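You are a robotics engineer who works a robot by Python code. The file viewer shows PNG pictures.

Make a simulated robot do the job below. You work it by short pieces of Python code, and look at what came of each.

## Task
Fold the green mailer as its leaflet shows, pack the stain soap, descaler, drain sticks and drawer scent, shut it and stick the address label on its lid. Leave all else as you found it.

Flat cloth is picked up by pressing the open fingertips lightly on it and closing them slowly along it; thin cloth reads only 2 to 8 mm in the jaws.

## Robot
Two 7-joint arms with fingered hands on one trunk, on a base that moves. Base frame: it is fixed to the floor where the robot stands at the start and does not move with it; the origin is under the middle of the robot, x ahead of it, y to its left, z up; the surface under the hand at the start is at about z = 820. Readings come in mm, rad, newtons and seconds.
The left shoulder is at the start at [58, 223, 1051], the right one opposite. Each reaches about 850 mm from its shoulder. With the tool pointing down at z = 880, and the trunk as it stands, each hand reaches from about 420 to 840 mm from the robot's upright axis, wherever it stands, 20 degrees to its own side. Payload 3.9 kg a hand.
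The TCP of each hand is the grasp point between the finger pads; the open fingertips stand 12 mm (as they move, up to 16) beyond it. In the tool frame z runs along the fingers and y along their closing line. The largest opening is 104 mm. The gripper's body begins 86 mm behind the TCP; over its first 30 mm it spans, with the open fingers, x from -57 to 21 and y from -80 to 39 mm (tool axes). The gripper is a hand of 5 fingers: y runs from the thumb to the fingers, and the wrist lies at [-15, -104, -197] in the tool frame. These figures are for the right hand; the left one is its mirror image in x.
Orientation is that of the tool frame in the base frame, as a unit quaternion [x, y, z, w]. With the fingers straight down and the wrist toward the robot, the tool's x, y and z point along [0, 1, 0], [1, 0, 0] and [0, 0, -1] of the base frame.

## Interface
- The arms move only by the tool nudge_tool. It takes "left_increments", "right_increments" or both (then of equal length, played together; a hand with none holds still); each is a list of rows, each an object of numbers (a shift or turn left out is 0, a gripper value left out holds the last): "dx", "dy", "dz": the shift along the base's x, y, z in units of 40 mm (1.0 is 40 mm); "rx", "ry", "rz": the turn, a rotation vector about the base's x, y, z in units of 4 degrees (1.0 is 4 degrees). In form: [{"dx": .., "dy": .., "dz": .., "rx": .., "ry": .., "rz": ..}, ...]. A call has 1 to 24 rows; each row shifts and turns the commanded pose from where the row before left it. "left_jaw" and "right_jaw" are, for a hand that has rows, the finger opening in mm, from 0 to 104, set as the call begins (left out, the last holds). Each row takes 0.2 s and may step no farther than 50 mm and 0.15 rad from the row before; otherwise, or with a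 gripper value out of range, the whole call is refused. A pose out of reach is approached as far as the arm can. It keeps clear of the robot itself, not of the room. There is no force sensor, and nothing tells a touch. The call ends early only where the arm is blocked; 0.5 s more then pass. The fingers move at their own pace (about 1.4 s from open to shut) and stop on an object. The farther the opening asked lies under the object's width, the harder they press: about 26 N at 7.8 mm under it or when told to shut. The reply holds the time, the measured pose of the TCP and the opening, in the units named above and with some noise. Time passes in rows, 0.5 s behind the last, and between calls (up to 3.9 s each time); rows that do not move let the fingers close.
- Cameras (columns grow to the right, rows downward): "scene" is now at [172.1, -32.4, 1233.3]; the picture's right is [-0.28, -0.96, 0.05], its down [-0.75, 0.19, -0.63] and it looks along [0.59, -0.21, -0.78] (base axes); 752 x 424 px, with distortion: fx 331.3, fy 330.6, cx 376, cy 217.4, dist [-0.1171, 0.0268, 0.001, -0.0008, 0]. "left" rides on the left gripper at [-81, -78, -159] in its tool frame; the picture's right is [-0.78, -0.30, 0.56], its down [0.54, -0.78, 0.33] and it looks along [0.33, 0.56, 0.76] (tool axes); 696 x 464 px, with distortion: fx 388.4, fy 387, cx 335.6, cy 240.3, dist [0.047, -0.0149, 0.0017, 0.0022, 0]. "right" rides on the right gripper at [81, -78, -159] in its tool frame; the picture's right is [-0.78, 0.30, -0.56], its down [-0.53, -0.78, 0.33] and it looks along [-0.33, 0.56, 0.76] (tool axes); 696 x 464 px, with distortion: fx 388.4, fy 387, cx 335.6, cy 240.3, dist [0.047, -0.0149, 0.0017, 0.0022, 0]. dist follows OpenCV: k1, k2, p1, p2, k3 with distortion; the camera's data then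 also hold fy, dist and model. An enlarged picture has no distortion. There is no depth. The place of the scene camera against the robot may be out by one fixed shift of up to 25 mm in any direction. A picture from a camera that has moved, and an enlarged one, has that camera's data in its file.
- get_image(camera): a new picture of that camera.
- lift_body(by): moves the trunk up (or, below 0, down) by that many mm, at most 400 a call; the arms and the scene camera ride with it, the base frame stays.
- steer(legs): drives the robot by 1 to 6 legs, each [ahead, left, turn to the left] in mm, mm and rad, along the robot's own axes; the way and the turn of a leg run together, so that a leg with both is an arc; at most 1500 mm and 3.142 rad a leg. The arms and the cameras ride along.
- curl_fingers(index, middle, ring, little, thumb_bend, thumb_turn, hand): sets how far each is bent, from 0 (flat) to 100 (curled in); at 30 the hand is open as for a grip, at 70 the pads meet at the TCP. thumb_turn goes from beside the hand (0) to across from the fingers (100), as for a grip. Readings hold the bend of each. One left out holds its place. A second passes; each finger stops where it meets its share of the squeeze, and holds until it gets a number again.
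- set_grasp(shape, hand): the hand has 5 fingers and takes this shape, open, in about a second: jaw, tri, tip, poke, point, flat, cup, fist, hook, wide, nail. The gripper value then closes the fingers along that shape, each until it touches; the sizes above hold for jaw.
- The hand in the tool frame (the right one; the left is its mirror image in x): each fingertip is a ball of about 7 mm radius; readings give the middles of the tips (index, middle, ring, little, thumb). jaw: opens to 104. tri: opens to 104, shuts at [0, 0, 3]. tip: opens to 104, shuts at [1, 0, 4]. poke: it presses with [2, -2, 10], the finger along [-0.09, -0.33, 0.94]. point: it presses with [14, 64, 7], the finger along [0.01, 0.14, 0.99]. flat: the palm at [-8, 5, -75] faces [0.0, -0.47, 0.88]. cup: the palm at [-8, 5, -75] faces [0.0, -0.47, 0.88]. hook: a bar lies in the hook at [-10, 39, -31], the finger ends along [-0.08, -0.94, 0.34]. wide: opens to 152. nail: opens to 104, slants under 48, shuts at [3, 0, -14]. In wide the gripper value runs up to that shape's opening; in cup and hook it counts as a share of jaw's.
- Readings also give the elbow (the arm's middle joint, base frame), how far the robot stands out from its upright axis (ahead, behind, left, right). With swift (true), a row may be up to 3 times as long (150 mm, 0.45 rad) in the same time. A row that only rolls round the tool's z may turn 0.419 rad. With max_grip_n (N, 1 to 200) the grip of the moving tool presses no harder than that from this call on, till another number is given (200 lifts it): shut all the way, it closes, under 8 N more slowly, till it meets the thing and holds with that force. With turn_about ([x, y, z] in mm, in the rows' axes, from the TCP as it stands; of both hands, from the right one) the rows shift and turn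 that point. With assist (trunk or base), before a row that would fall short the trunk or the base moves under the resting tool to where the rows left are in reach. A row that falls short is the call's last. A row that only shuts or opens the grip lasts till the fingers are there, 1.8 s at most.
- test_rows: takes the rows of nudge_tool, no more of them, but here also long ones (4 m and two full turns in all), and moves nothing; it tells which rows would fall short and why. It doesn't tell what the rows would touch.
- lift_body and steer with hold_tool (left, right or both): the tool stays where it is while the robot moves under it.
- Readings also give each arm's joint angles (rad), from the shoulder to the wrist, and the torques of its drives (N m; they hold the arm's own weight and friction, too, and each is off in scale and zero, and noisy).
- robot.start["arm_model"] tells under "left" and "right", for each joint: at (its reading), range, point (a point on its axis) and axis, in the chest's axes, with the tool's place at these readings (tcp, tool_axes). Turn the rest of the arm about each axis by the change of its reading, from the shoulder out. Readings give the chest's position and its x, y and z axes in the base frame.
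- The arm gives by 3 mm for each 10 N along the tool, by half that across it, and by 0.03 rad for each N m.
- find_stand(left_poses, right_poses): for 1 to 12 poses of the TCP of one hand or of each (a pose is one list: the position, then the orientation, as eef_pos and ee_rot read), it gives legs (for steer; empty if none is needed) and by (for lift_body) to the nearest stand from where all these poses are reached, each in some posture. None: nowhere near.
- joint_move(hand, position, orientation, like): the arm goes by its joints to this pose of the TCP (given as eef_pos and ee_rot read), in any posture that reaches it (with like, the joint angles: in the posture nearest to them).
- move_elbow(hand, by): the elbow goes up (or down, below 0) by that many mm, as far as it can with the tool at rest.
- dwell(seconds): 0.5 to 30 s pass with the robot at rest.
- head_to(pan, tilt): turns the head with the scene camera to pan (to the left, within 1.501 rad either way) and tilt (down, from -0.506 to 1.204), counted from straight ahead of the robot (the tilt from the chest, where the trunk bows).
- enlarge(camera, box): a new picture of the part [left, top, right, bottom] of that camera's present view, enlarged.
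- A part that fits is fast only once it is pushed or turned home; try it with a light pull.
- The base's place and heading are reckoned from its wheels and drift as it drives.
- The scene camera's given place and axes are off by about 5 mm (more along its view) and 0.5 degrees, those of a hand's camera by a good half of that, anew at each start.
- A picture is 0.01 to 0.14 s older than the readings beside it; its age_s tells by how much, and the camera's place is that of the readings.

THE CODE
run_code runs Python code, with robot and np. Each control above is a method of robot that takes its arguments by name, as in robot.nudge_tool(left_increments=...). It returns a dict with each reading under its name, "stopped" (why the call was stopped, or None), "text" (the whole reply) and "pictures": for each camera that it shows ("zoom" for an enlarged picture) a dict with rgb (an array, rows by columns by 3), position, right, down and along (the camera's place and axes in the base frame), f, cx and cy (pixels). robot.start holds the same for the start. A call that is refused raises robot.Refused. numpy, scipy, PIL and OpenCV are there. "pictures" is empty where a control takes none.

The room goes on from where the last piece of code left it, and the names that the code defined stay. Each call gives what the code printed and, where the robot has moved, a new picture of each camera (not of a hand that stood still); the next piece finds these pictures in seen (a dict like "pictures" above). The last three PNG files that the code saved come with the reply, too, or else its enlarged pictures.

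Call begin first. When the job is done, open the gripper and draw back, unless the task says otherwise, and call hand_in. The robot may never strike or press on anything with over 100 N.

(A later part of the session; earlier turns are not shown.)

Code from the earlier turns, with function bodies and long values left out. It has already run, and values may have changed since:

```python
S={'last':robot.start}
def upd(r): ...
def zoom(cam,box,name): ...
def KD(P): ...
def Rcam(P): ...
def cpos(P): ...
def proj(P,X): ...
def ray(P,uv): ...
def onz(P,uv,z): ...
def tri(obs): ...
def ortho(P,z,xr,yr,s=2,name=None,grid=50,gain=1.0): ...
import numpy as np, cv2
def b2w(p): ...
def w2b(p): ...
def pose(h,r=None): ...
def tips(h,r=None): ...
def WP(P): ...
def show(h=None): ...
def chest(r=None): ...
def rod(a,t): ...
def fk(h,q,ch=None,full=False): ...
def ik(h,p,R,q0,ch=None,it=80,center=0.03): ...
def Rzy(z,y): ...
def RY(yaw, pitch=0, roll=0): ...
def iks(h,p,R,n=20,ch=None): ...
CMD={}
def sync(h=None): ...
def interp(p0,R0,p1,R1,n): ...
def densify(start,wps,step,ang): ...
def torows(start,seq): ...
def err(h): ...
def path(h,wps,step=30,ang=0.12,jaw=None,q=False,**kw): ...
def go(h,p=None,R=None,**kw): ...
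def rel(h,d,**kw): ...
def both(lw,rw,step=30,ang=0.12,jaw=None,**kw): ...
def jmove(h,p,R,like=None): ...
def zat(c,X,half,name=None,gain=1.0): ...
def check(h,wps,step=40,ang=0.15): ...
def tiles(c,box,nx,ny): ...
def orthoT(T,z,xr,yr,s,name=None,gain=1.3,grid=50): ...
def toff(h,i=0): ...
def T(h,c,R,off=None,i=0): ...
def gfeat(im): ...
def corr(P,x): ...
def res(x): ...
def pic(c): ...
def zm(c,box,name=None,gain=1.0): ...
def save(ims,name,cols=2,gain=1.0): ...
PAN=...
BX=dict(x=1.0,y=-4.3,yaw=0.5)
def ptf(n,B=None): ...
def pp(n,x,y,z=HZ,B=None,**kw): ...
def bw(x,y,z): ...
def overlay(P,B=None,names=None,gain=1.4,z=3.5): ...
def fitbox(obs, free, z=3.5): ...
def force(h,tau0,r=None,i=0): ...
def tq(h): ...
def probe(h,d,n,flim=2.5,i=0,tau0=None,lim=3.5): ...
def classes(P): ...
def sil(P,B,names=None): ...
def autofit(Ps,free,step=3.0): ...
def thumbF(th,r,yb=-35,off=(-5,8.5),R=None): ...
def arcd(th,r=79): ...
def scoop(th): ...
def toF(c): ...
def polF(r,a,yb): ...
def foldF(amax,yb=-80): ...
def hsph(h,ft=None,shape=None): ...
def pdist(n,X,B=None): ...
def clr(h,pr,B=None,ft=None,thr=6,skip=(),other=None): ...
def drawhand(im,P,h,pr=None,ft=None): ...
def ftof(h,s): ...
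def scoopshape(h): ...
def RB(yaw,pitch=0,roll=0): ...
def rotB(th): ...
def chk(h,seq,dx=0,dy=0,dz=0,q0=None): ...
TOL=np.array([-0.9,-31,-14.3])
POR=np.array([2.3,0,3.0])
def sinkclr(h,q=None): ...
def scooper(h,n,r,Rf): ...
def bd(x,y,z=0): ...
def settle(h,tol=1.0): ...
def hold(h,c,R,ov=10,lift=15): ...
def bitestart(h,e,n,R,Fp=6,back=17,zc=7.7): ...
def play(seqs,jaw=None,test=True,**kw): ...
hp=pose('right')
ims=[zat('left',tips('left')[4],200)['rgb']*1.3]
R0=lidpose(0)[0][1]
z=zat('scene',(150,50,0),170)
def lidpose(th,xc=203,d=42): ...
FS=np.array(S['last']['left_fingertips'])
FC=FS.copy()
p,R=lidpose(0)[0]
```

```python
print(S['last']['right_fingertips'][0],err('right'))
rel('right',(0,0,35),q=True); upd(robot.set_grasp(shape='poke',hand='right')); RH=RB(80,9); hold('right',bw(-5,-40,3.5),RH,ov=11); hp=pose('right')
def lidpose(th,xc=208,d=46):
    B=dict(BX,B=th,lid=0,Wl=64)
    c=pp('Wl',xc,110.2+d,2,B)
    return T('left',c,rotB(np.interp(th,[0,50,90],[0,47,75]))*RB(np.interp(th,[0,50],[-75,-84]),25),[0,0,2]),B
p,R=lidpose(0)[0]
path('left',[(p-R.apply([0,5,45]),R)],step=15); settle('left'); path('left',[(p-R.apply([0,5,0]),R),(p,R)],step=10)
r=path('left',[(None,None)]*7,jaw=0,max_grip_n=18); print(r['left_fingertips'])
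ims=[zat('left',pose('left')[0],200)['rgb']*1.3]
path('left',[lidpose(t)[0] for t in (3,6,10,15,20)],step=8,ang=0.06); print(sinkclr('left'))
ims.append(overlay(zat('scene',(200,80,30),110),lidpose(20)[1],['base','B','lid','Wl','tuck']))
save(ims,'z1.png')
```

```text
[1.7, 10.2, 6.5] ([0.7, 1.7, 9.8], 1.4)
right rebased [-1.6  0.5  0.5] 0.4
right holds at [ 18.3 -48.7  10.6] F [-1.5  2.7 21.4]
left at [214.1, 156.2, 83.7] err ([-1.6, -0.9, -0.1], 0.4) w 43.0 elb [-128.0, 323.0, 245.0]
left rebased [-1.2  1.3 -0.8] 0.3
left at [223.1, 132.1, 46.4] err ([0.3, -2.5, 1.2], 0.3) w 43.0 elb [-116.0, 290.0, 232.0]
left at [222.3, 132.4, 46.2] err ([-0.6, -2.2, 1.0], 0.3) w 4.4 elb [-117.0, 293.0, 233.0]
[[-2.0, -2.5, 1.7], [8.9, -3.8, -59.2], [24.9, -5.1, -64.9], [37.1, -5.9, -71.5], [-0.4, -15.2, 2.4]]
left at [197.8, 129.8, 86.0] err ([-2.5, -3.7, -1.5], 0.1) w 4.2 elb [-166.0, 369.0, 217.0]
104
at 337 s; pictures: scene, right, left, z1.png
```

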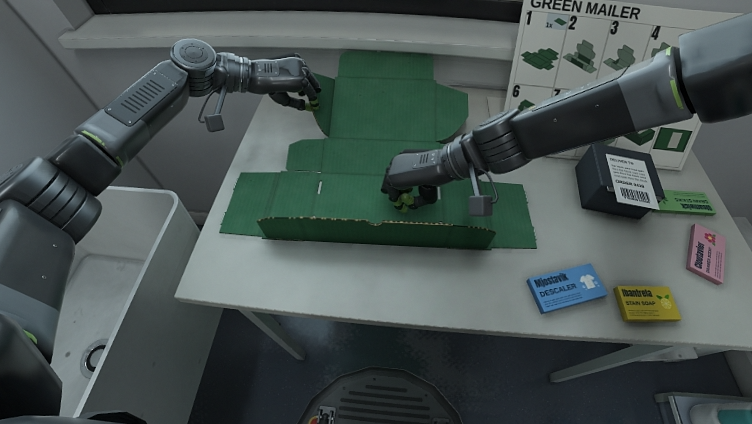

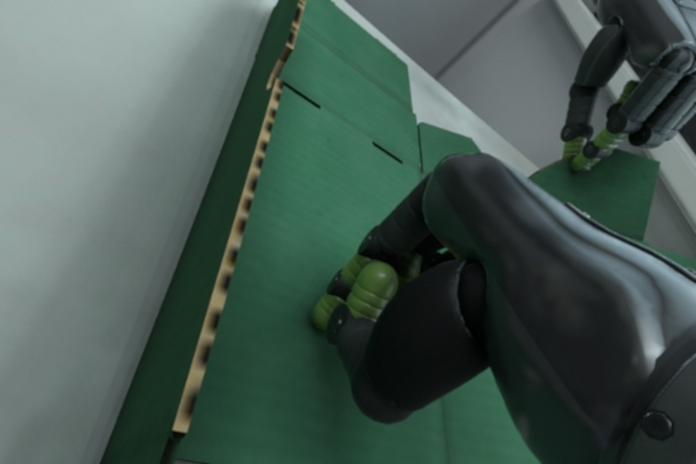

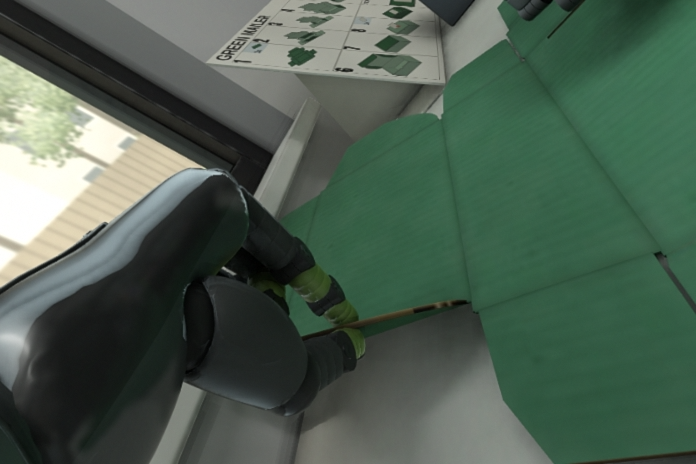

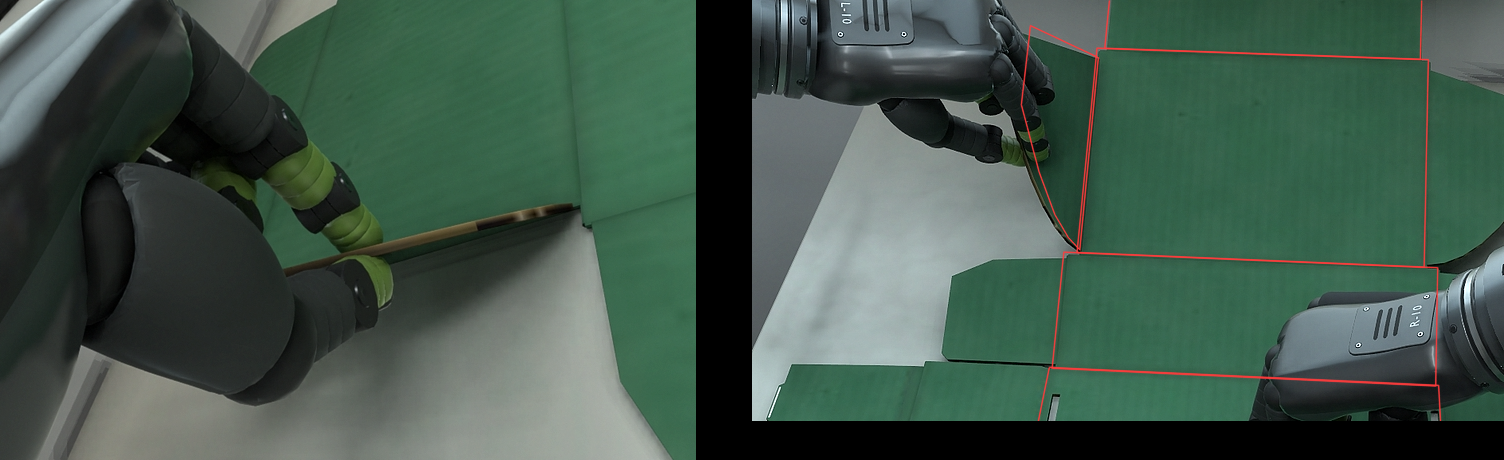

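```python
ims=[]
for ths in (range(25,56,5),range(60,76,5),(80,85)):
    r=path('left',[lidpose(t)[0] for t in ths],step=12,ang=0.09); sc=sinkclr('left'); print(sc,r['left_fingertips'][0])
    ims.append(overlay(zat('scene',(100,50,100),190),lidpose(ths[-1])[1],['base','B','lid','Wl','tuck']))
    if sc<40 or r['left_grip_width']<1.5: break
save(ims,'z1.png')
```

```text
left at [131.0, 129.5, 134.6] err ([-0.8, -0.8, 0.1], 0.3) w 0.0 elb [-255.0, 434.0, 209.0]
107 [-2.7, -3.9, 1.9]
at 340 s; pictures: scene, left, z1.png
```

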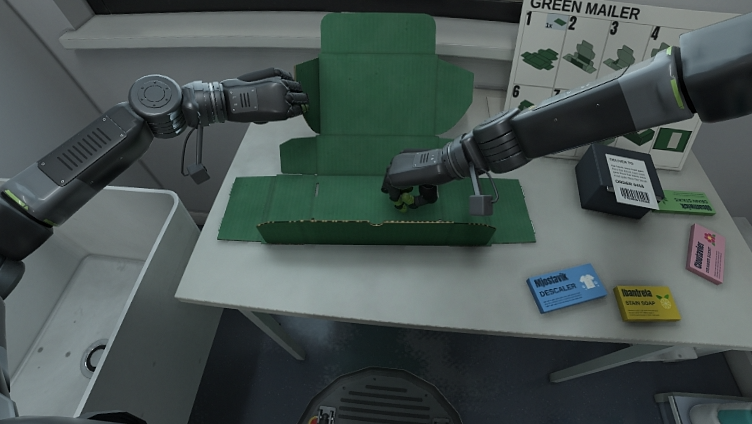

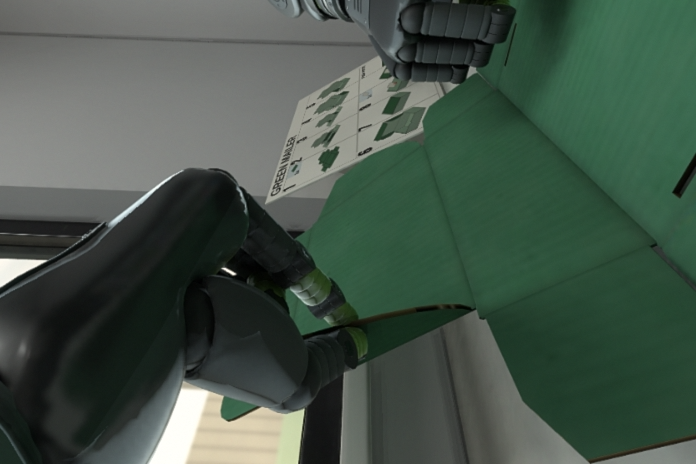

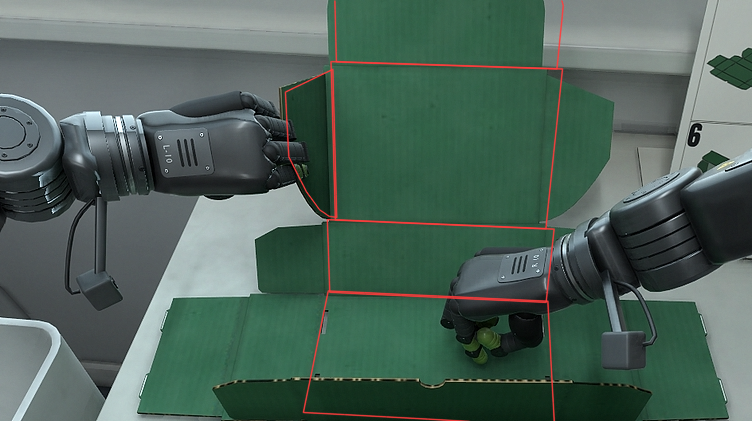

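```python
ims=[]
for th in (80,92,100):
    pr,B=lidpose(th); print(th,clr('left',pr,B,other=hp,skip=['Wl']),'|',clr('right',hp,B,skip=['base'],thr=15))
for ths in (range(60,76,5),(80,85,89,93)):
    r=path('left',[lidpose(t)[0] for t in ths],step=12,ang=0.09); sc=sinkclr('left'); print(sc,r['left_fingertips'][0])
    ims.append(overlay(zat('scene',(60,50,120),210),lidpose(ths[-1])[1],['base','B','lid','Wl','tuck']))
    if sc<40: break
save(ims,'z1.png')
```

```text
80  | table:f0tip+6
92  | table:f0tip+6
100  | B:palm+10,f3+12 lid:palm+3,f3+12 Wr:wrist+3,palm+12 table:f0tip+6
left at [83.0, 126.6, 142.0] err ([-1.2, -1.5, 1.6], 0.4) w 2.6 elb [-308.0, 448.0, 197.0]
90 [-2.7, -3.9, 1.9]
left at [40.4, 124.5, 131.5] err ([-1.4, -1.6, -0.0], 0.3) w 1.8 elb [-367.0, 439.0, 156.0]
54 [-2.7, -3.9, 1.9]
at 344 s; pictures: scene, left, z1.png
```

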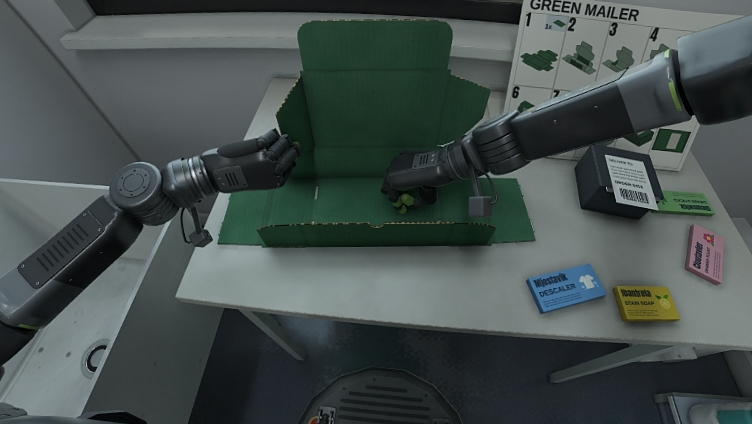

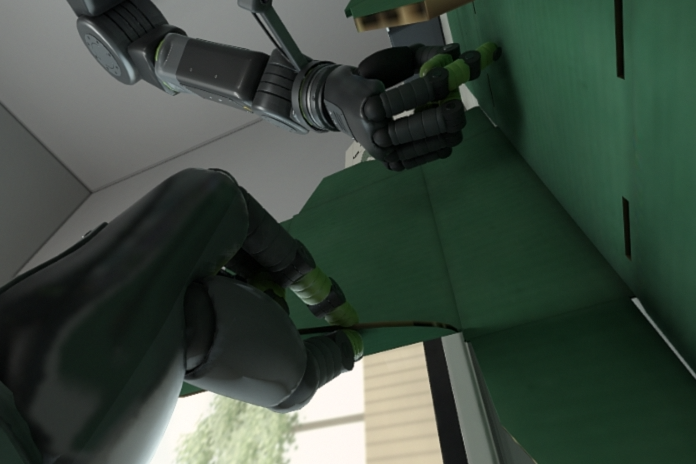

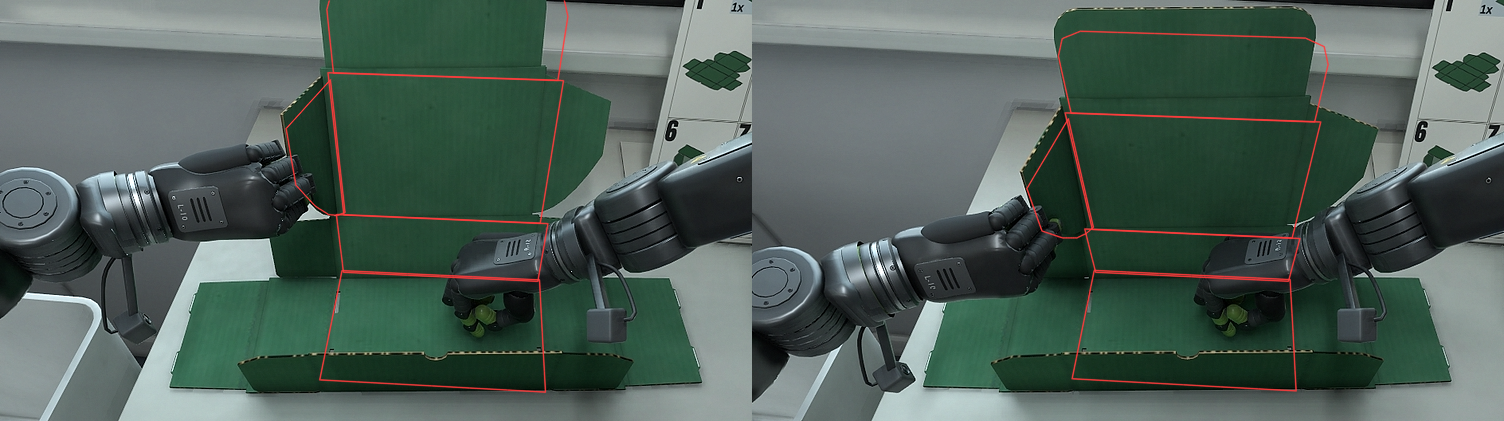

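```python
path('left',[lidpose(t)[0] for t in (85,77,69,61)],step=14,ang=0.12)
path('left',[(None,None)]*5,jaw=44,q=True); p,R=CMD['left']
path('left',[(p-R.apply([0,8,70]),R)],step=12); upd(robot.dwell(seconds=1))
path('left',[(bw(60,270,190),RB(-75,25))])
z=zat('scene',(100,0,80),220); BX.update(B=50,lid=-5,Wl=44,yaw=4.5); autofit([z],['x','y','yaw','B','lid','Wl'])
pl=pic('left'); save([overlay(z),overlay(pl)],'z1.png')
```

```text
left at [119.0, 128.5, 139.1] err ([1.3, -1.2, 1.1], 0.5) w 0.1 elb [-274.0, 430.0, 193.0]
left at [64.0, 161.2, 169.8] err ([-0.9, -2.6, 0.2], 0.3) w 44.9 elb [-327.0, 465.0, 230.0]
left at [67.3, 264.1, 191.0] err ([-1.4, -2.2, 1.0], 0.2) w 44.9 elb [-268.0, 455.0, 262.0]
fit {'x': 23.8, 'y': 6.6, 'yaw': 5.1, 'B': 49.2, 'lid': -10.4, 'Wl': 31.6} 2982
at 355 s; pictures: scene, left, z1.png
```

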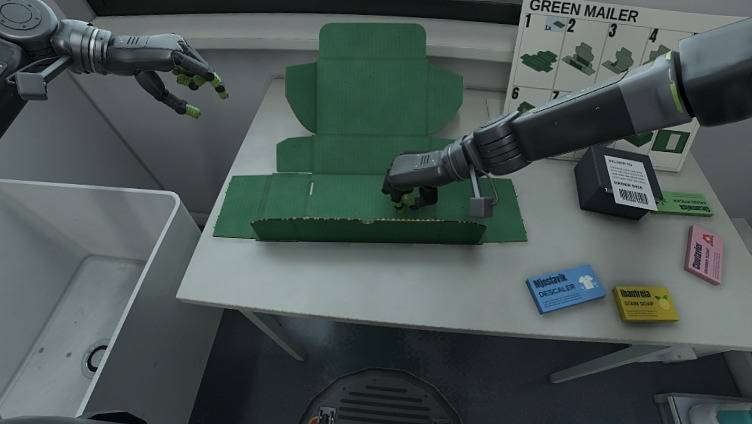

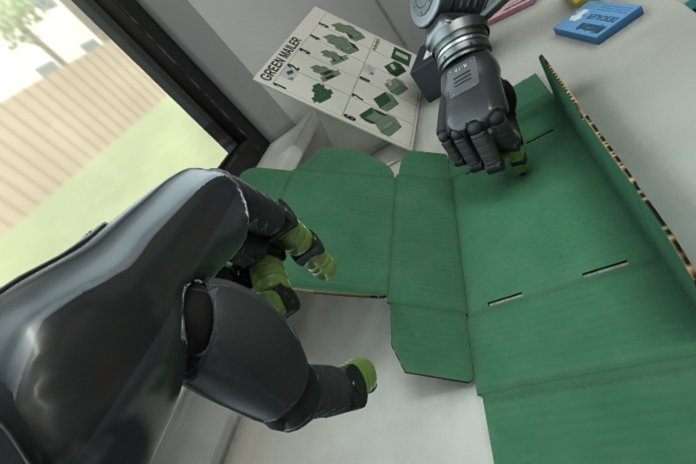

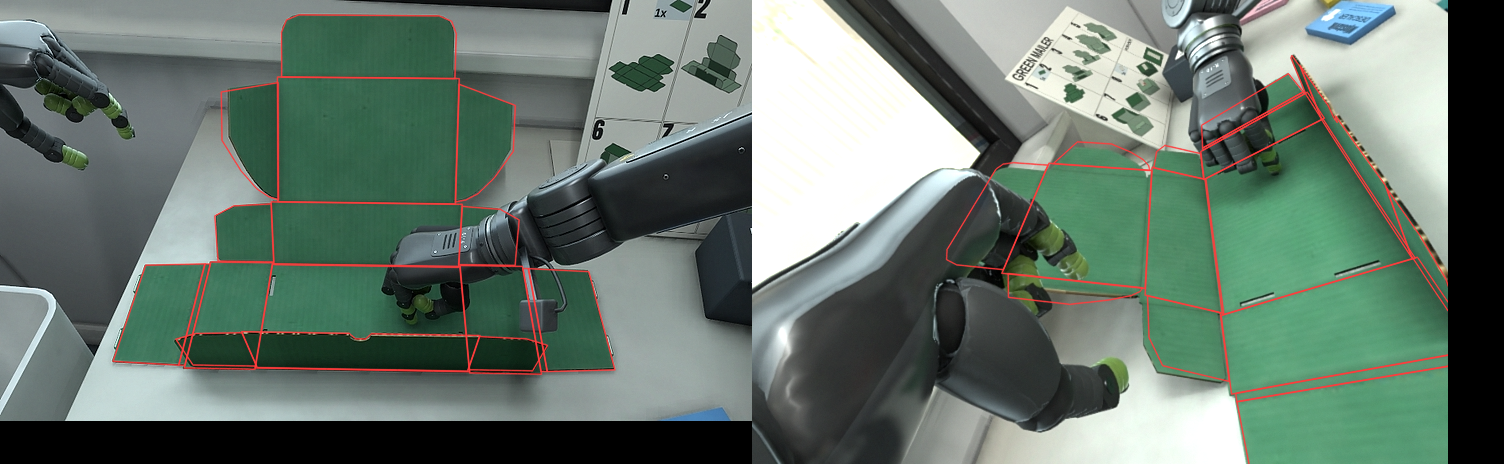

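```python
BX.update(B=47,lid=-5,Wl=44)
upd(robot.set_grasp(shape='point',hand='left')); upd(robot.dwell(seconds=0.5)); PL=np.array(S['last']['left_fingertips'])
def bpush(th,r=None):
    r=np.interp(th,[50,100,135],[92,88,82]) if r is None else r
    B=dict(BX,B=th,lid=np.interp(th,[47,90,135],[-5,4,12]))
    c=pp('B',76.5+r,96,-7,B)
    return T('left',c,RB(np.interp(th,[50,90],[-88,-90]),np.interp(th,[50,90,135],[14,22,12])),PL[0]),B
for hy,pit in ((-190,12),(-215,12)):
    RH=RB(85,pit); hp=T('right',bw(-30,hy,10),RH,POR)
    for th in (120,135,142): print(hy,th,clr('right',hp,bpush(th)[1],thr=12,skip=['Sr','Pr','Ir']))
for th in (38,47,60,75,90,105,120,135):
    pr,B=bpush(th); B['B']=max(47,th); print(th,pr[0].round(),clr('left',pr,B))
print(chk('left',[bpush(t)[0] for t in (38,60,90,120,135)],q0=S['last']['left_joint angles']))
```

```text
-190 120 Wr:palm+6 table:f0tip+4
-190 135 Ber:f3+10 Wr:palm-14,f1+6,f0+10 table:f0tip+4
-190 142 Ber:f3+11,f2+12 Wr:f0-4,palm+1,f1+2 table:f0tip+4
-215 120 table:f0tip+4
-215 135 Wr:palm+11 table:f0tip+4
-215 142 table:f0tip+4
38 [176. 177.  37.] lid:f0-4 Wl:f0-7,palm-6
47 [168. 177.  48.] lid:f0-3,f0tip-1 Wl:palm-16,f0-3,thtip-0
60 [152. 175.  60.] lid:f0-8,f0tip-0 Wl:f0-7,palm-3,thtip+4
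75 [132. 172.  67.] lid:f0-7,f0tip+1 Wl:f0-7
90 [110. 168.  68.] B:f0tip+5 lid:f0tip+1,f0+3 Wl:f0+5
105 [ 87. 168.  69.] B:f0tip+4 lid:f0tip+1
120 [ 66. 167.  63.] B:f0tip+2 lid:f0tip+1
135 [ 49. 166.  54.] B:f0tip+1 lid:f0tip+1
0.48/216 0.50/205 0.52/179 0.60/182 0.65/187
at 357 s; pictures: scene, left
```

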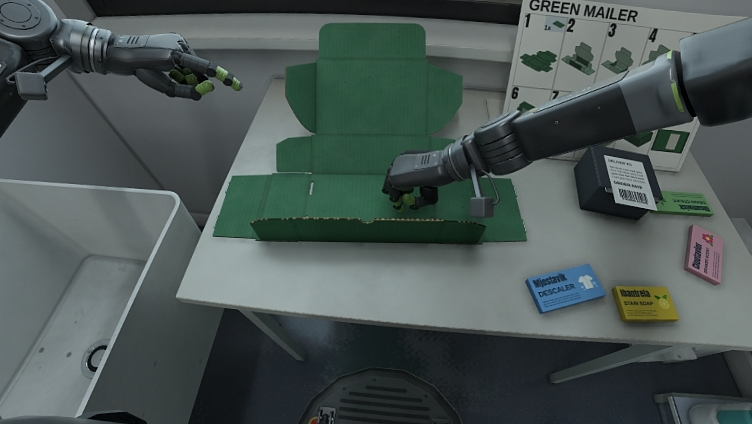

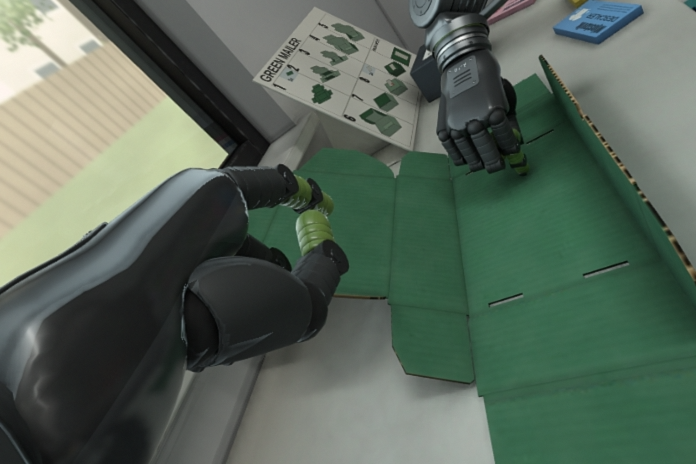

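```python
def minclr(h,pr,B=None,ft=None,ign=(),pan=None):
    p,R=pr; N,C,r=hsph(h,ft); X=p+R.apply(C); m=np.array([n not in ign for n in N]); best=(X[:,2]-r)[m].min()
    for n in (pan or PAN): best=min(best,(pdist(n,X,B)-r)[m].min())
    return best
ch=chest(); res=[]
B47=dict(BX)
for yaw in (-75,-85,-95):
  for pit in (15,25,35,45):
    for roll in (0,-15,-30):
      for r_ in (92,105):
        c=pp('B',76.5+r_,98,-7,dict(BX,B=39)); R=rotB(roll)*RB(yaw,pit); pr=T('left',c,R,PL[0])
        m=minclr('left',pr,B47,pan=['B','lid','Wl','Bel'])
        if m>1:
            q,e,mg,pts=ik('left',pr[0],R,S['last']['left_joint angles'],ch,it=40)
            if e<2: res.append((round(m,1),yaw,pit,roll,r_,round(mg,2),round(pts[3][2])))
for x in sorted(res,reverse=True)[:12]: print(x)
```

```text
(np.float64(4.8), -75, 35, -30, 105, 0.26, 207)
(np.float64(2.5), -75, 45, -30, 105, 0.42, 167)
(np.float64(1.7), -75, 45, -15, 105, 0.51, 151)
at 357 s; pictures: none, as the robot has not moved
```

```python
def bpush(th):
    K=[39,60,90,135]; r=np.interp(th,K,[105,100,90,82])
    B=dict(BX,B=th,lid=np.interp(th,[47,90,135],[-5,4,12]))
    c=pp('B',76.5+r,97,-7,B)
    return T('left',c,rotB(np.interp(th,K,[-30,-22,0,0]))*RB(np.interp(th,K,[-75,-80,-88,-90]),np.interp(th,K,[40,38,25,12])),PL[0]),B
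for th in (39,47,60,75,90,105,120,135):
    pr,B=bpush(th); B['B']=max(47,th); print(th,clr('left',pr,B))
p,R=bpush(39)[0]; ap=[(p+bd(-15,110,40),R),(p+bd(-5,90,3),R),(p+bd(0,45,0),R),(p+bd(0,20,0),R),(p,R)]
for a in ap: print(clr('left',a))
RH=RB(85,10)
rel('right',(0,0,35),q=True); settle('right'); path('right',[T('right',bw(-25,-218,45),RH,POR)],step=20); hold('right',bw(-25,-218,3.5),RH,ov=11)
path('left',ap[:1]); settle('left'); path('left',ap[1:],step=12); print(sinkclr('left'))
ims=[zat('left',tips('left')[0],200)['rgb']*1.3]
path('left',[bpush(t)[0] for t in range(45,96,5)],step=12,ang=0.09); print(sinkclr('left'))
ims.append(overlay(zat('scene',(60,0,120),230),bpush(95)[1]))
save(ims,'z1.png')
```

```text
39 lid:f0+5 Bel:thip+4 Wl:f0+5
47 lid:f0-9,f0tip-2 Bel:thip+1 Wl:f0-9,thtip+6
60 lid:f0-5,f0tip-0 Bel:thip+1 Wl:f0-5
75 lid:f0-1,f0tip+1 Bel:thip+5 Wl:f0-1
90 lid:f0tip+1,f0+3 Wl:f0+4
105 B:f0tip+4 lid:f0tip+1
120 B:f0tip+2 lid:f0tip+1
135 B:f0tip+1 lid:f0tip+1




lid:f0+5 Bel:thip+4 Wl:f0+5
right rebased [ 0.1 -2.6 -1.1] 0.2
right at [18.9, -210.8, 49.0] err ([-1.6, 2.5, 1.0], 0.3) w 0.0 elb [-159.0, -485.0, 417.0]
right rebased [-0.8  1.1  1.7] 0.3
right holds at [  18.  -211.9   10.6] F [-0.   1.6 19.5]
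left at [129.2, 272.8, 67.0] err ([-1.8, -1.1, 1.3], 0.1) w 96.0 elb [-146.0, 342.0, 230.0]
left rebased [-1.7 -1.4  0.6] 0.1
Traceback (most recent call last):
  File "code56", line 13, in <module>
    path('left',ap[:1]); settle('left'); path('left',ap[1:],step=12); print(sinkclr('left'))
                                         ~~~~^^^^^^^^^^^^^^^^^^^^^^^
RuntimeError: would fall short: [('left hand would fall short', 'row 1, 3, 4 (row 1: the arm is stretched; short by 11.0 mm and 0.0 rad; another posture of the arm reaches the last pose; with assist the robot looks for a place from which the rows are in reach)')]
at 370 s; pictures: scene, right, left
```

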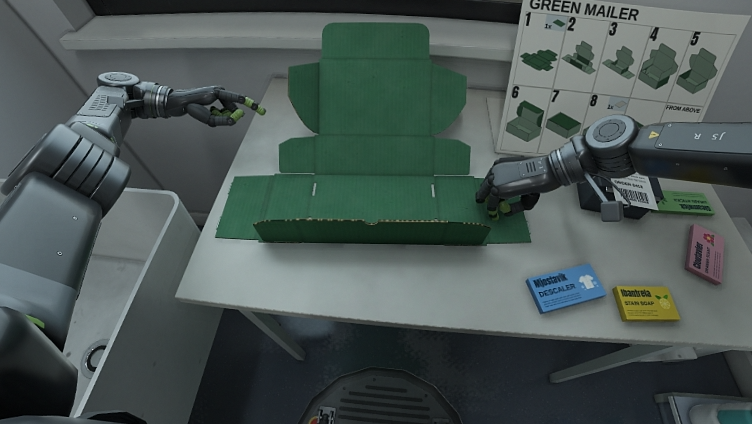

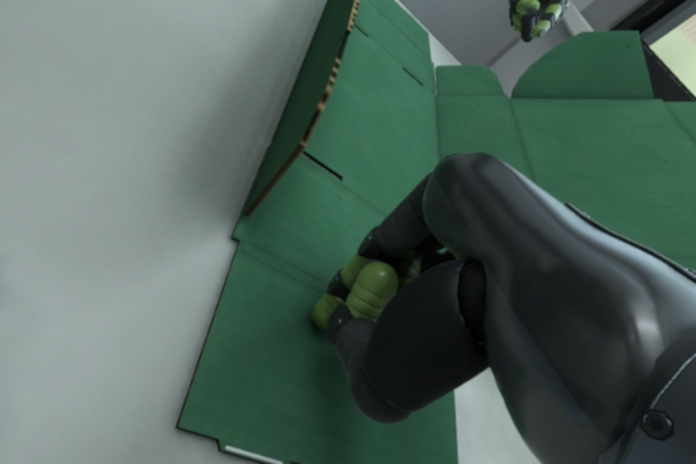

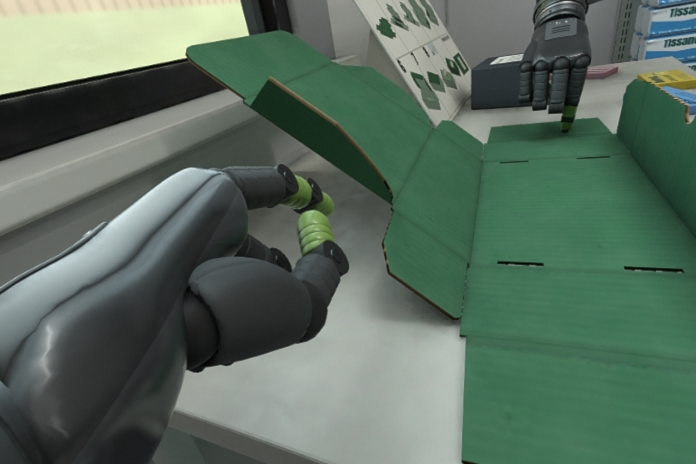

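```python
z=zat('scene',(100,0,80),220); pl=pic('left'); autofit([z],['x','y','yaw']); 
fitbox([(pl,'B',(155,118.7),(392,203)),(pl,'tuck',(303.5,105),(252,108)),(pl,'Wl',(273,179),(268,78)),(pl,'Wl',(219,179),(347,126))],['B','lid','Wl'])
p,R=bpush(39)[0]; c=p+R.apply(PL[0])
ap=[T('left',c+bd(*d),rotB(ro)*RB(yw,42),PL[0]) for d,yw,ro in (((-10,100,25),-60,-25),((-4,70,3),-62,-28),((0,40,0),-68,-30),((0,20,0),-72,-30))]+[(p,R)]
for a in ap: print(clr('left',a))
path('left',ap,step=12); print(sinkclr('left'),tips('left')[0],c)
ims=[zat('left',tips('left')[0],200)['rgb']*1.3]
path('left',[bpush(t)[0] for t in range(45,96,5)],step=12,ang=0.09); print(sinkclr('left'))
ims.append(overlay(zat('scene',(60,0,120),230),bpush(95)[1]))
save(ims,'z1.png')
```

```text
fit {'x': 21.3, 'y': 0.0, 'yaw': 4.9} 4367
{'B': 41.2, 'lid': -4.3, 'Wl': 48.5} res [ 3.8  4.3 -2.4 -2.5  3.5  1.3 -6.  -2.8]



lid:f0tip+4 Bel:thip+3 Wl:f0tip+4
lid:f0-7,f0tip+3 Bel:thip+1 Wl:f0-7
left at [155.7, 158.9, 26.5] err ([1.9, 0.3, 0.8], 0.5) w 96.0 elb [-142.0, 312.0, 194.0]
51 [179.66 110.68  62.06] [176.18 110.63  61.08]
left at [99.9, 162.7, 66.1] err ([1.5, 1.3, -0.8], 0.5) w 96.0 elb [-204.0, 395.0, 204.0]
92
at 377 s; pictures: scene, left, z1.png
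```

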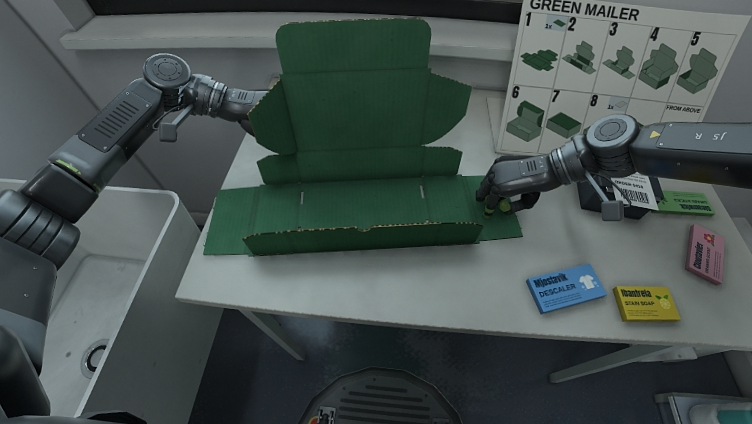

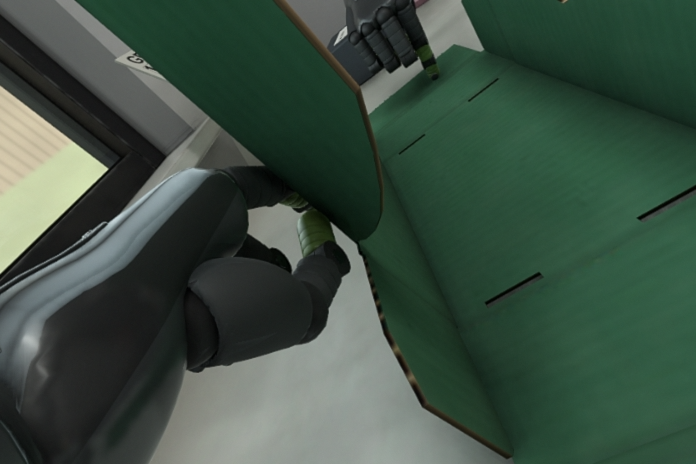

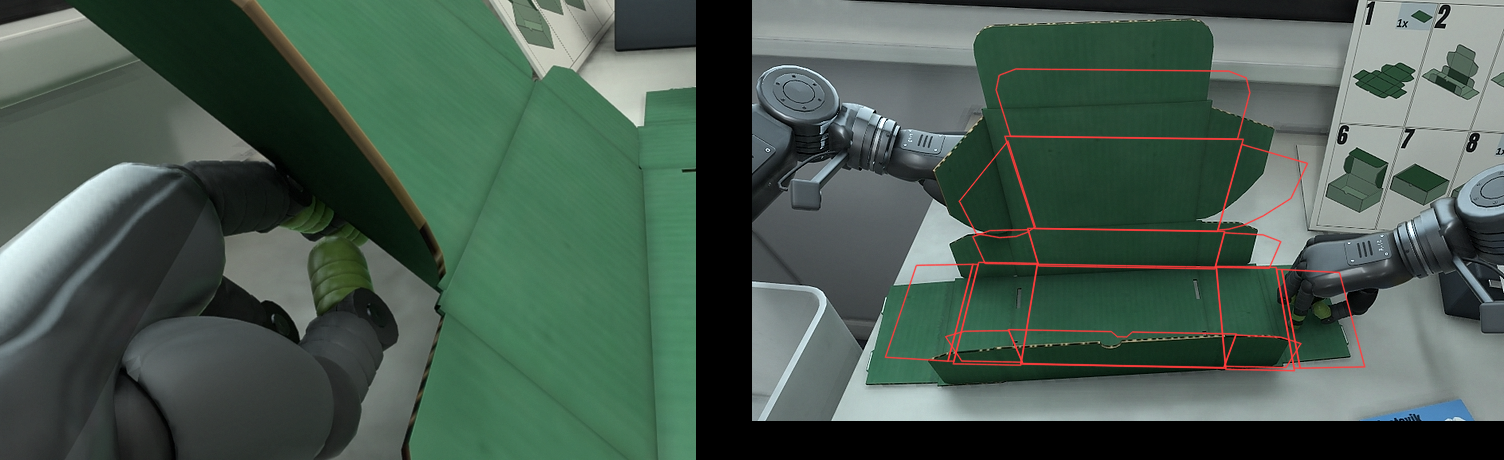

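```python
print(S['last']['right_fingertips'][0],err('right'))
BX.update(x=2,y=15,yaw=10.5,B=80,lid=0,Wl=44); z=zat('scene',(60,0,120),230); autofit([z],['x','y','yaw','B'])
path('left',[bpush(t)[0] for t in (75,65,55,47,39)],step=14,ang=0.1)
z=zat('scene',(60,0,120),230); BX['B']=48; autofit([z],['x','y','yaw','B']); 
save([overlay(z)],'z1.png')
```

```text
[2.0, 4.5, 4.4] ([2.0, 2.4, 10.0], 0.9)
fit {'x': 7.9, 'y': 17.2, 'yaw': 9.8, 'B': 83.2} 3705
left at [127.6, 186.1, 25.8] err ([1.2, -0.4, 0.1], 0.3) w 96.0 elb [-196.0, 368.0, 176.0]
fit {'x': 6.2, 'y': 5.5, 'yaw': 9.9, 'B': 49.6} 3485
at 380 s; pictures: scene, left, z1.png
```

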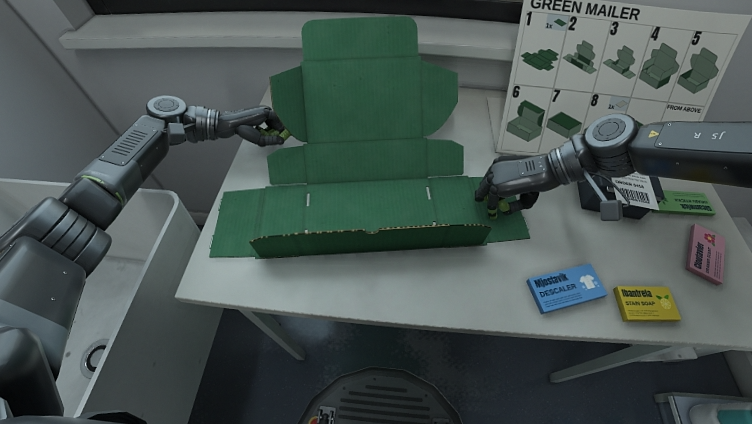

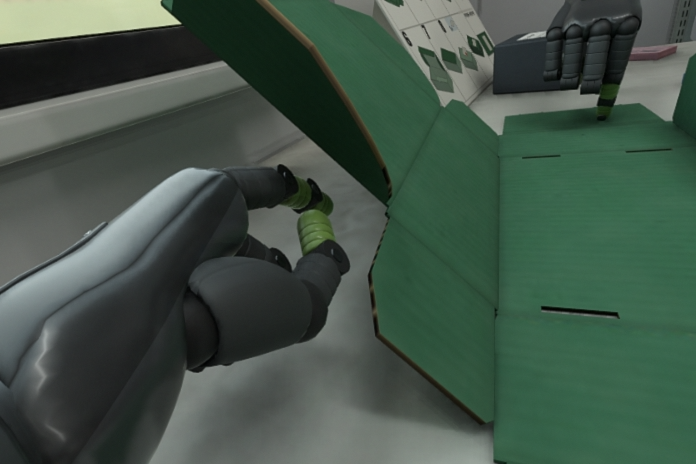

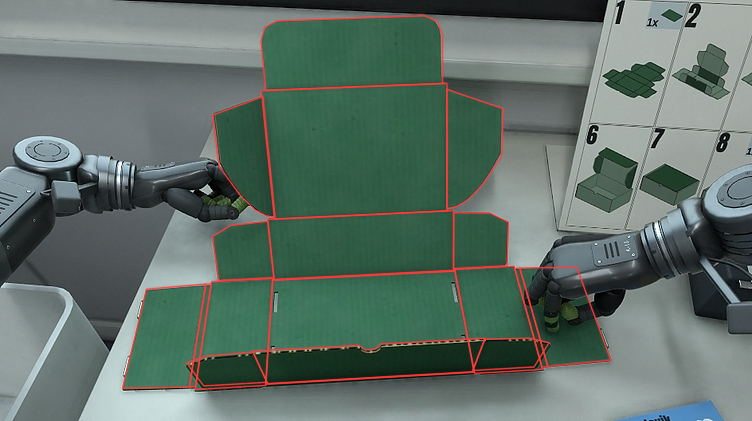

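```python
rel('right',(0,0,40),q=True); settle('right'); rel('right',(-20,0,90),q=True)
upd(robot.set_grasp(shape='point',hand='right')); upd(robot.dwell(seconds=0.5)); PR=np.array(S['last']['right_fingertips'])
z=zat('scene',(60,0,120),230); autofit([z],['x','y','yaw','B'])
RA=RB(38,16); ab=T('right',bw(-87,97,10),RA,PR[0])
for th in (120,135,145): print(th,clr('right',ab,bpush(th)[1],thr=15))
wp=[T('right',bw(-130,-60,170),RB(50,16),PR[0]),T('right',bw(-115,80,120),RA,PR[0]),T('right',bw(-105,90,25),RA,PR[0])]
print(check('right',wp+[ab]))
path('right',wp); settle('right'); path('right',[T('right',bw(-100,94,10),RA,PR[0]),ab],step=6); print(tips('right')[0],bw(-87,97,10))
```

```text
fit {'x': 5.3, 'y': 0.8, 'yaw': 9.8, 'B': 49.2} 2539
120 base:f0tip+5 F:f0tip+2,f0+4,palm+4 table:f0tip+3
135 base:f0tip+5 F:f0tip+2,f0+4,palm+4 table:f0tip+3
145 base:f0tip+5 F:f0tip+2,f0+4,palm+4 lid:palm+2 tuck:wrist-14,palm+6 table:f0tip+3
 unreachable at 2 [ -98.39 -158.44  147.25] 11.1 [ 2.4   1.02 -2.54  2.4  -1.33  0.21  2.97]
False
Traceback (most recent call last):
  File "code59", line 9, in <module>
    path('right',wp); settle('right'); path('right',[T('right',bw(-100,94,10),RA,PR[0]),ab],step=6); print(tips('right')[0],bw(-87,97,10))
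    ~~~~^^^^^^^^^^^^
RuntimeError: would fall short: [('right hand would fall short', 'row 6, 7, 8, 9 (row 6: joint 4, 7 at its end (1 is at the shoulder); short by 21.0 mm and 0.07 rad; another posture of the arm reaches the last pose; with assist the robot looks for a place from which the rows are in reach)')]
at 386 s; pictures: scene, right, 612_zoom.png
```

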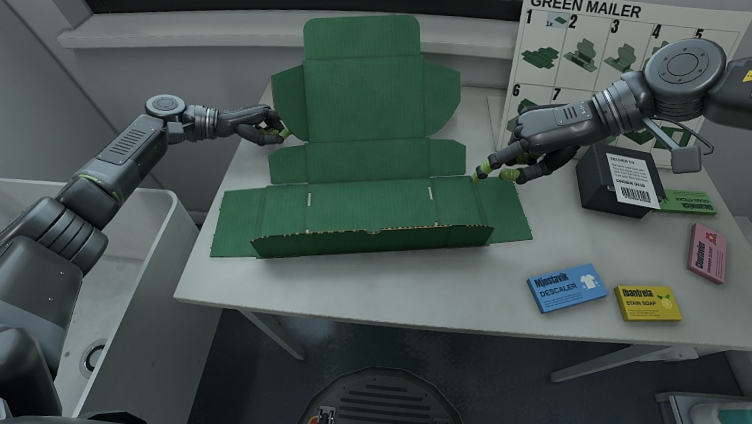

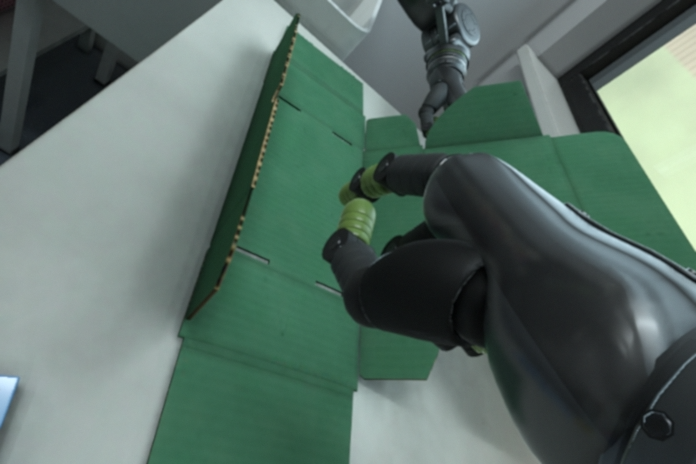

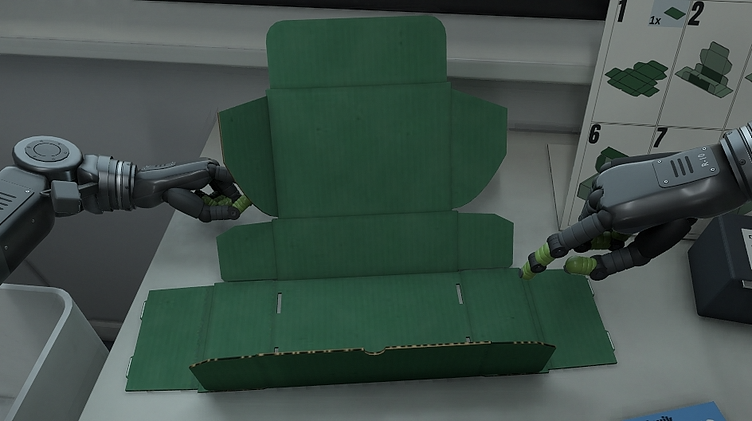

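```python
show('right')
for yw,pit in ((25,18),(38,18),(50,18)):
    RA=RB(yw,pit); ab=T('right',bw(-87,97,10),RA,PR[0]); print(yw,clr('right',ab,bpush(135)[1],thr=15),'|',clr('right',ab,bpush(142)[1],thr=5,skip=['F','base']))
    for q,mg,el in iks('right',ab[0],ab[1],12)[:3]: print('  ',q,round(mg,2),el.round())
p,R=T('right',bw(-100,20,170),RB(55,10),PR[0])
for q,mg,el in iks('right',p,R,15)[:4]: print('via',q,round(mg,2),el.round())
```

```text
right [1.0, -213.0, 130.1] z [-0.0, 0.18, -0.98] y [-0.0, 0.98, 0.18] w 95.9 point q [2.06, 0.93, -2.22, 1.81, -0.54, 0.78, 1.85] elb [-205.0, -533.0, 406.0]
25 base:f0tip+5 F:f0tip+2,f0+6 table:f0tip+3 | table:f0tip+3
   [ 0.16  0.17 -1.12  2.24 -0.32 -1.29  0.54] 0.24 [-358. -319.    5.]
   [ 0.23  0.2  -1.17  2.24  2.83  1.32 -2.52] 0.0 [-336. -329.   10.]
   [-0.41 -0.28 -0.71  2.24  2.83  1.04  2.87] 0.0 [-526. -176.   44.]
38 base:f0tip+5 F:f0tip+2,f0+5,palm+6 table:f0tip+3 | tuck:wrist+4 table:f0tip+3
   [ 0.18  0.24 -0.97  2.25  0.03 -1.17  0.26] 0.24 [-349. -342.   10.]
50 base:f0tip+5 F:palm-11,f3-3,f0tip+2 tuck:wrist+4 table:f0tip+3 | tuck:wrist-25 table:f0tip+3
   [ 0.74  0.51 -1.38  2.2   0.28 -0.92  0.62] 0.29 [-209. -423.  102.]
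   [ 0.31  0.33 -0.93  2.2   0.37 -1.08  0.09] 0.29 [-310. -372.   26.]
via [ 1.75  0.77 -1.67  2.43 -2.05  0.82 -2.39] 0.06 [-150. -492.  356.]
via [ 1.3   0.72 -1.19  2.43  1.1  -1.14  0.56] 0.06 [-151. -481.  251.]
via [-0.92  2.51  0.98  2.43 -2.24  0.47 -2.02] 0.03 [-165. -459.  473.]
via [-0.9   2.52  0.95  2.43  0.88 -0.45  1.16] 0.01 [-166. -456.  479.]
at 386 s; pictures: none, as the robot has not moved
```

```python
go('right',[0,-250,260],RY(75,10))
p,R=np.array([0,-250,260.]),RY(75,10)
q,e,mg,pts=ik('right',p,R,[1.3,1.0,-1.0,1.9,1.5,-1.2,-0.3]); print(q,e,mg,pts[3])
jmove('right',p,R,q); show('right')
RA=RB(32,18); ab=T('right',bw(-87,97,10),RA,PR[0])
wp=[T('right',bw(-60,0,200),RB(55,5),PR[0]),T('right',bw(-95,85,135),RB(40,8),PR[0]),T('right',bw(-108,90,95),RB(34,12),PR[0]),T('right',bw(-105,90,25),RA,PR[0])]
for w in wp: print(clr('right',w,thr=15,other=pose('left')))
print(check('right',wp+[ab]))
```

```text
right at [1.0, -248.6, 256.8] err ([1.0, 1.4, -3.2], 0.3) w 95.9 elb [-265.0, -566.0, 432.0]
[ 1.33  1.05 -0.85  1.87  1.96 -1.33 -0.49] 0.018575843926451494 0.6149355384770159 [-228.39 -557.33  296.06]
([-0.6, 0.7, -0.6], 0.3)
right [-0.6, -249.3, 259.4] z [0.04, 0.17, -0.98] y [0.26, 0.95, 0.17] w 95.9 point q [1.3, 1.04, -0.8, 1.87, 1.95, -1.36, -0.47] elb [-226.0, -555.0, 288.0]




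 ok margin 0.05 lowest elbow 116 q [ 0.87  0.37 -1.67  2.24 -0.09 -1.3   1.18]
True
at 392 s; pictures: scene, right
```

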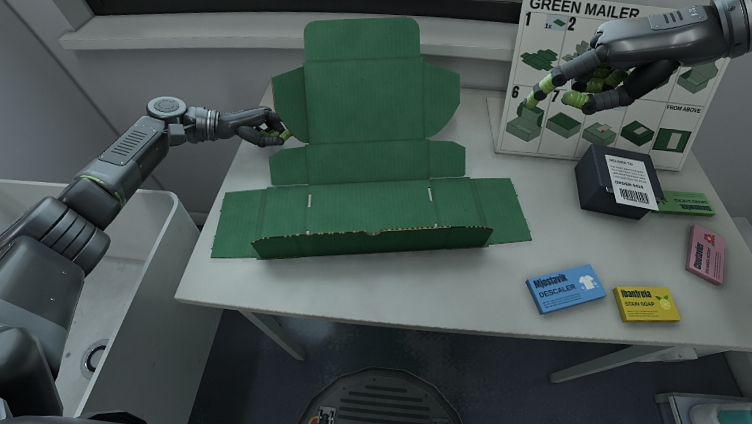

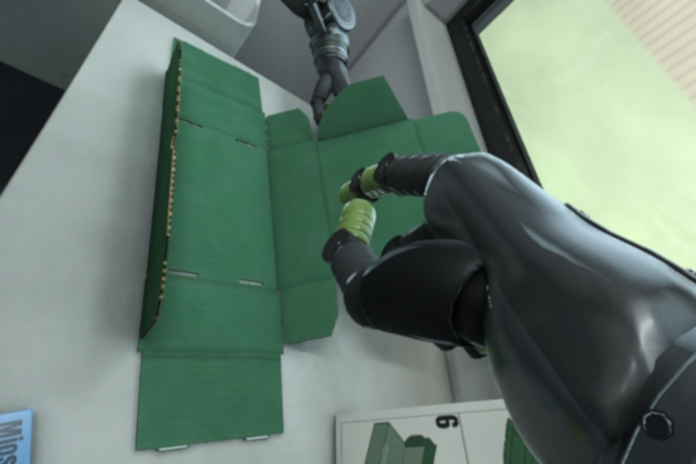

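```python
path('right',wp[:2]); path('right',wp[2:],step=20); settle('right'); path('right',[T('right',bw(-100,94,10),RA,PR[0]),ab],step=6); print(tips('right')[0],bw(-87,97,10))
settle('left'); path('left',[bpush(39)[0]],step=8)
ims=[]
path('left',[bpush(t)[0] for t in range(45,101,5)],step=12,ang=0.09); print(sinkclr('left'))
z=zat('scene',(60,0,120),230); ims.append(overlay(z,bpush(100)[1])); ims.append(overlay(pic('left'),bpush(100)[1]))
save(ims,'z1.png')
```

```text
right at [-135.0, 11.5, 125.6] err ([-2.1, 0.0, -0.3], 0.3) w 95.9 elb [-107.0, -370.0, 215.0]
right at [-149.5, 21.8, 4.9] err ([-0.2, 0.7, -0.2], 0.3) w 95.9 elb [-163.0, -382.0, 133.0]
right at [-133.0, 31.7, -10.8] err ([-0.2, 0.7, -0.9], 0.3) w 95.9 elb [-160.0, -381.0, 132.0]
[-98.36  82.1    7.73] [-96.94  81.58  10.  ]
left rebased [ 2.1 -1.2 -1. ] 0.3
left at [122.2, 169.9, 27.1] err ([-1.6, -0.2, 1.4], 0.3) w 96.0 elb [-201.0, 375.0, 176.0]
left at [61.2, 168.0, 69.1] err ([0.2, 0.5, 1.9], 0.3) w 96.0 elb [-246.0, 428.0, 215.0]
105
at 405 s; pictures: scene, right, left, z1.png
```

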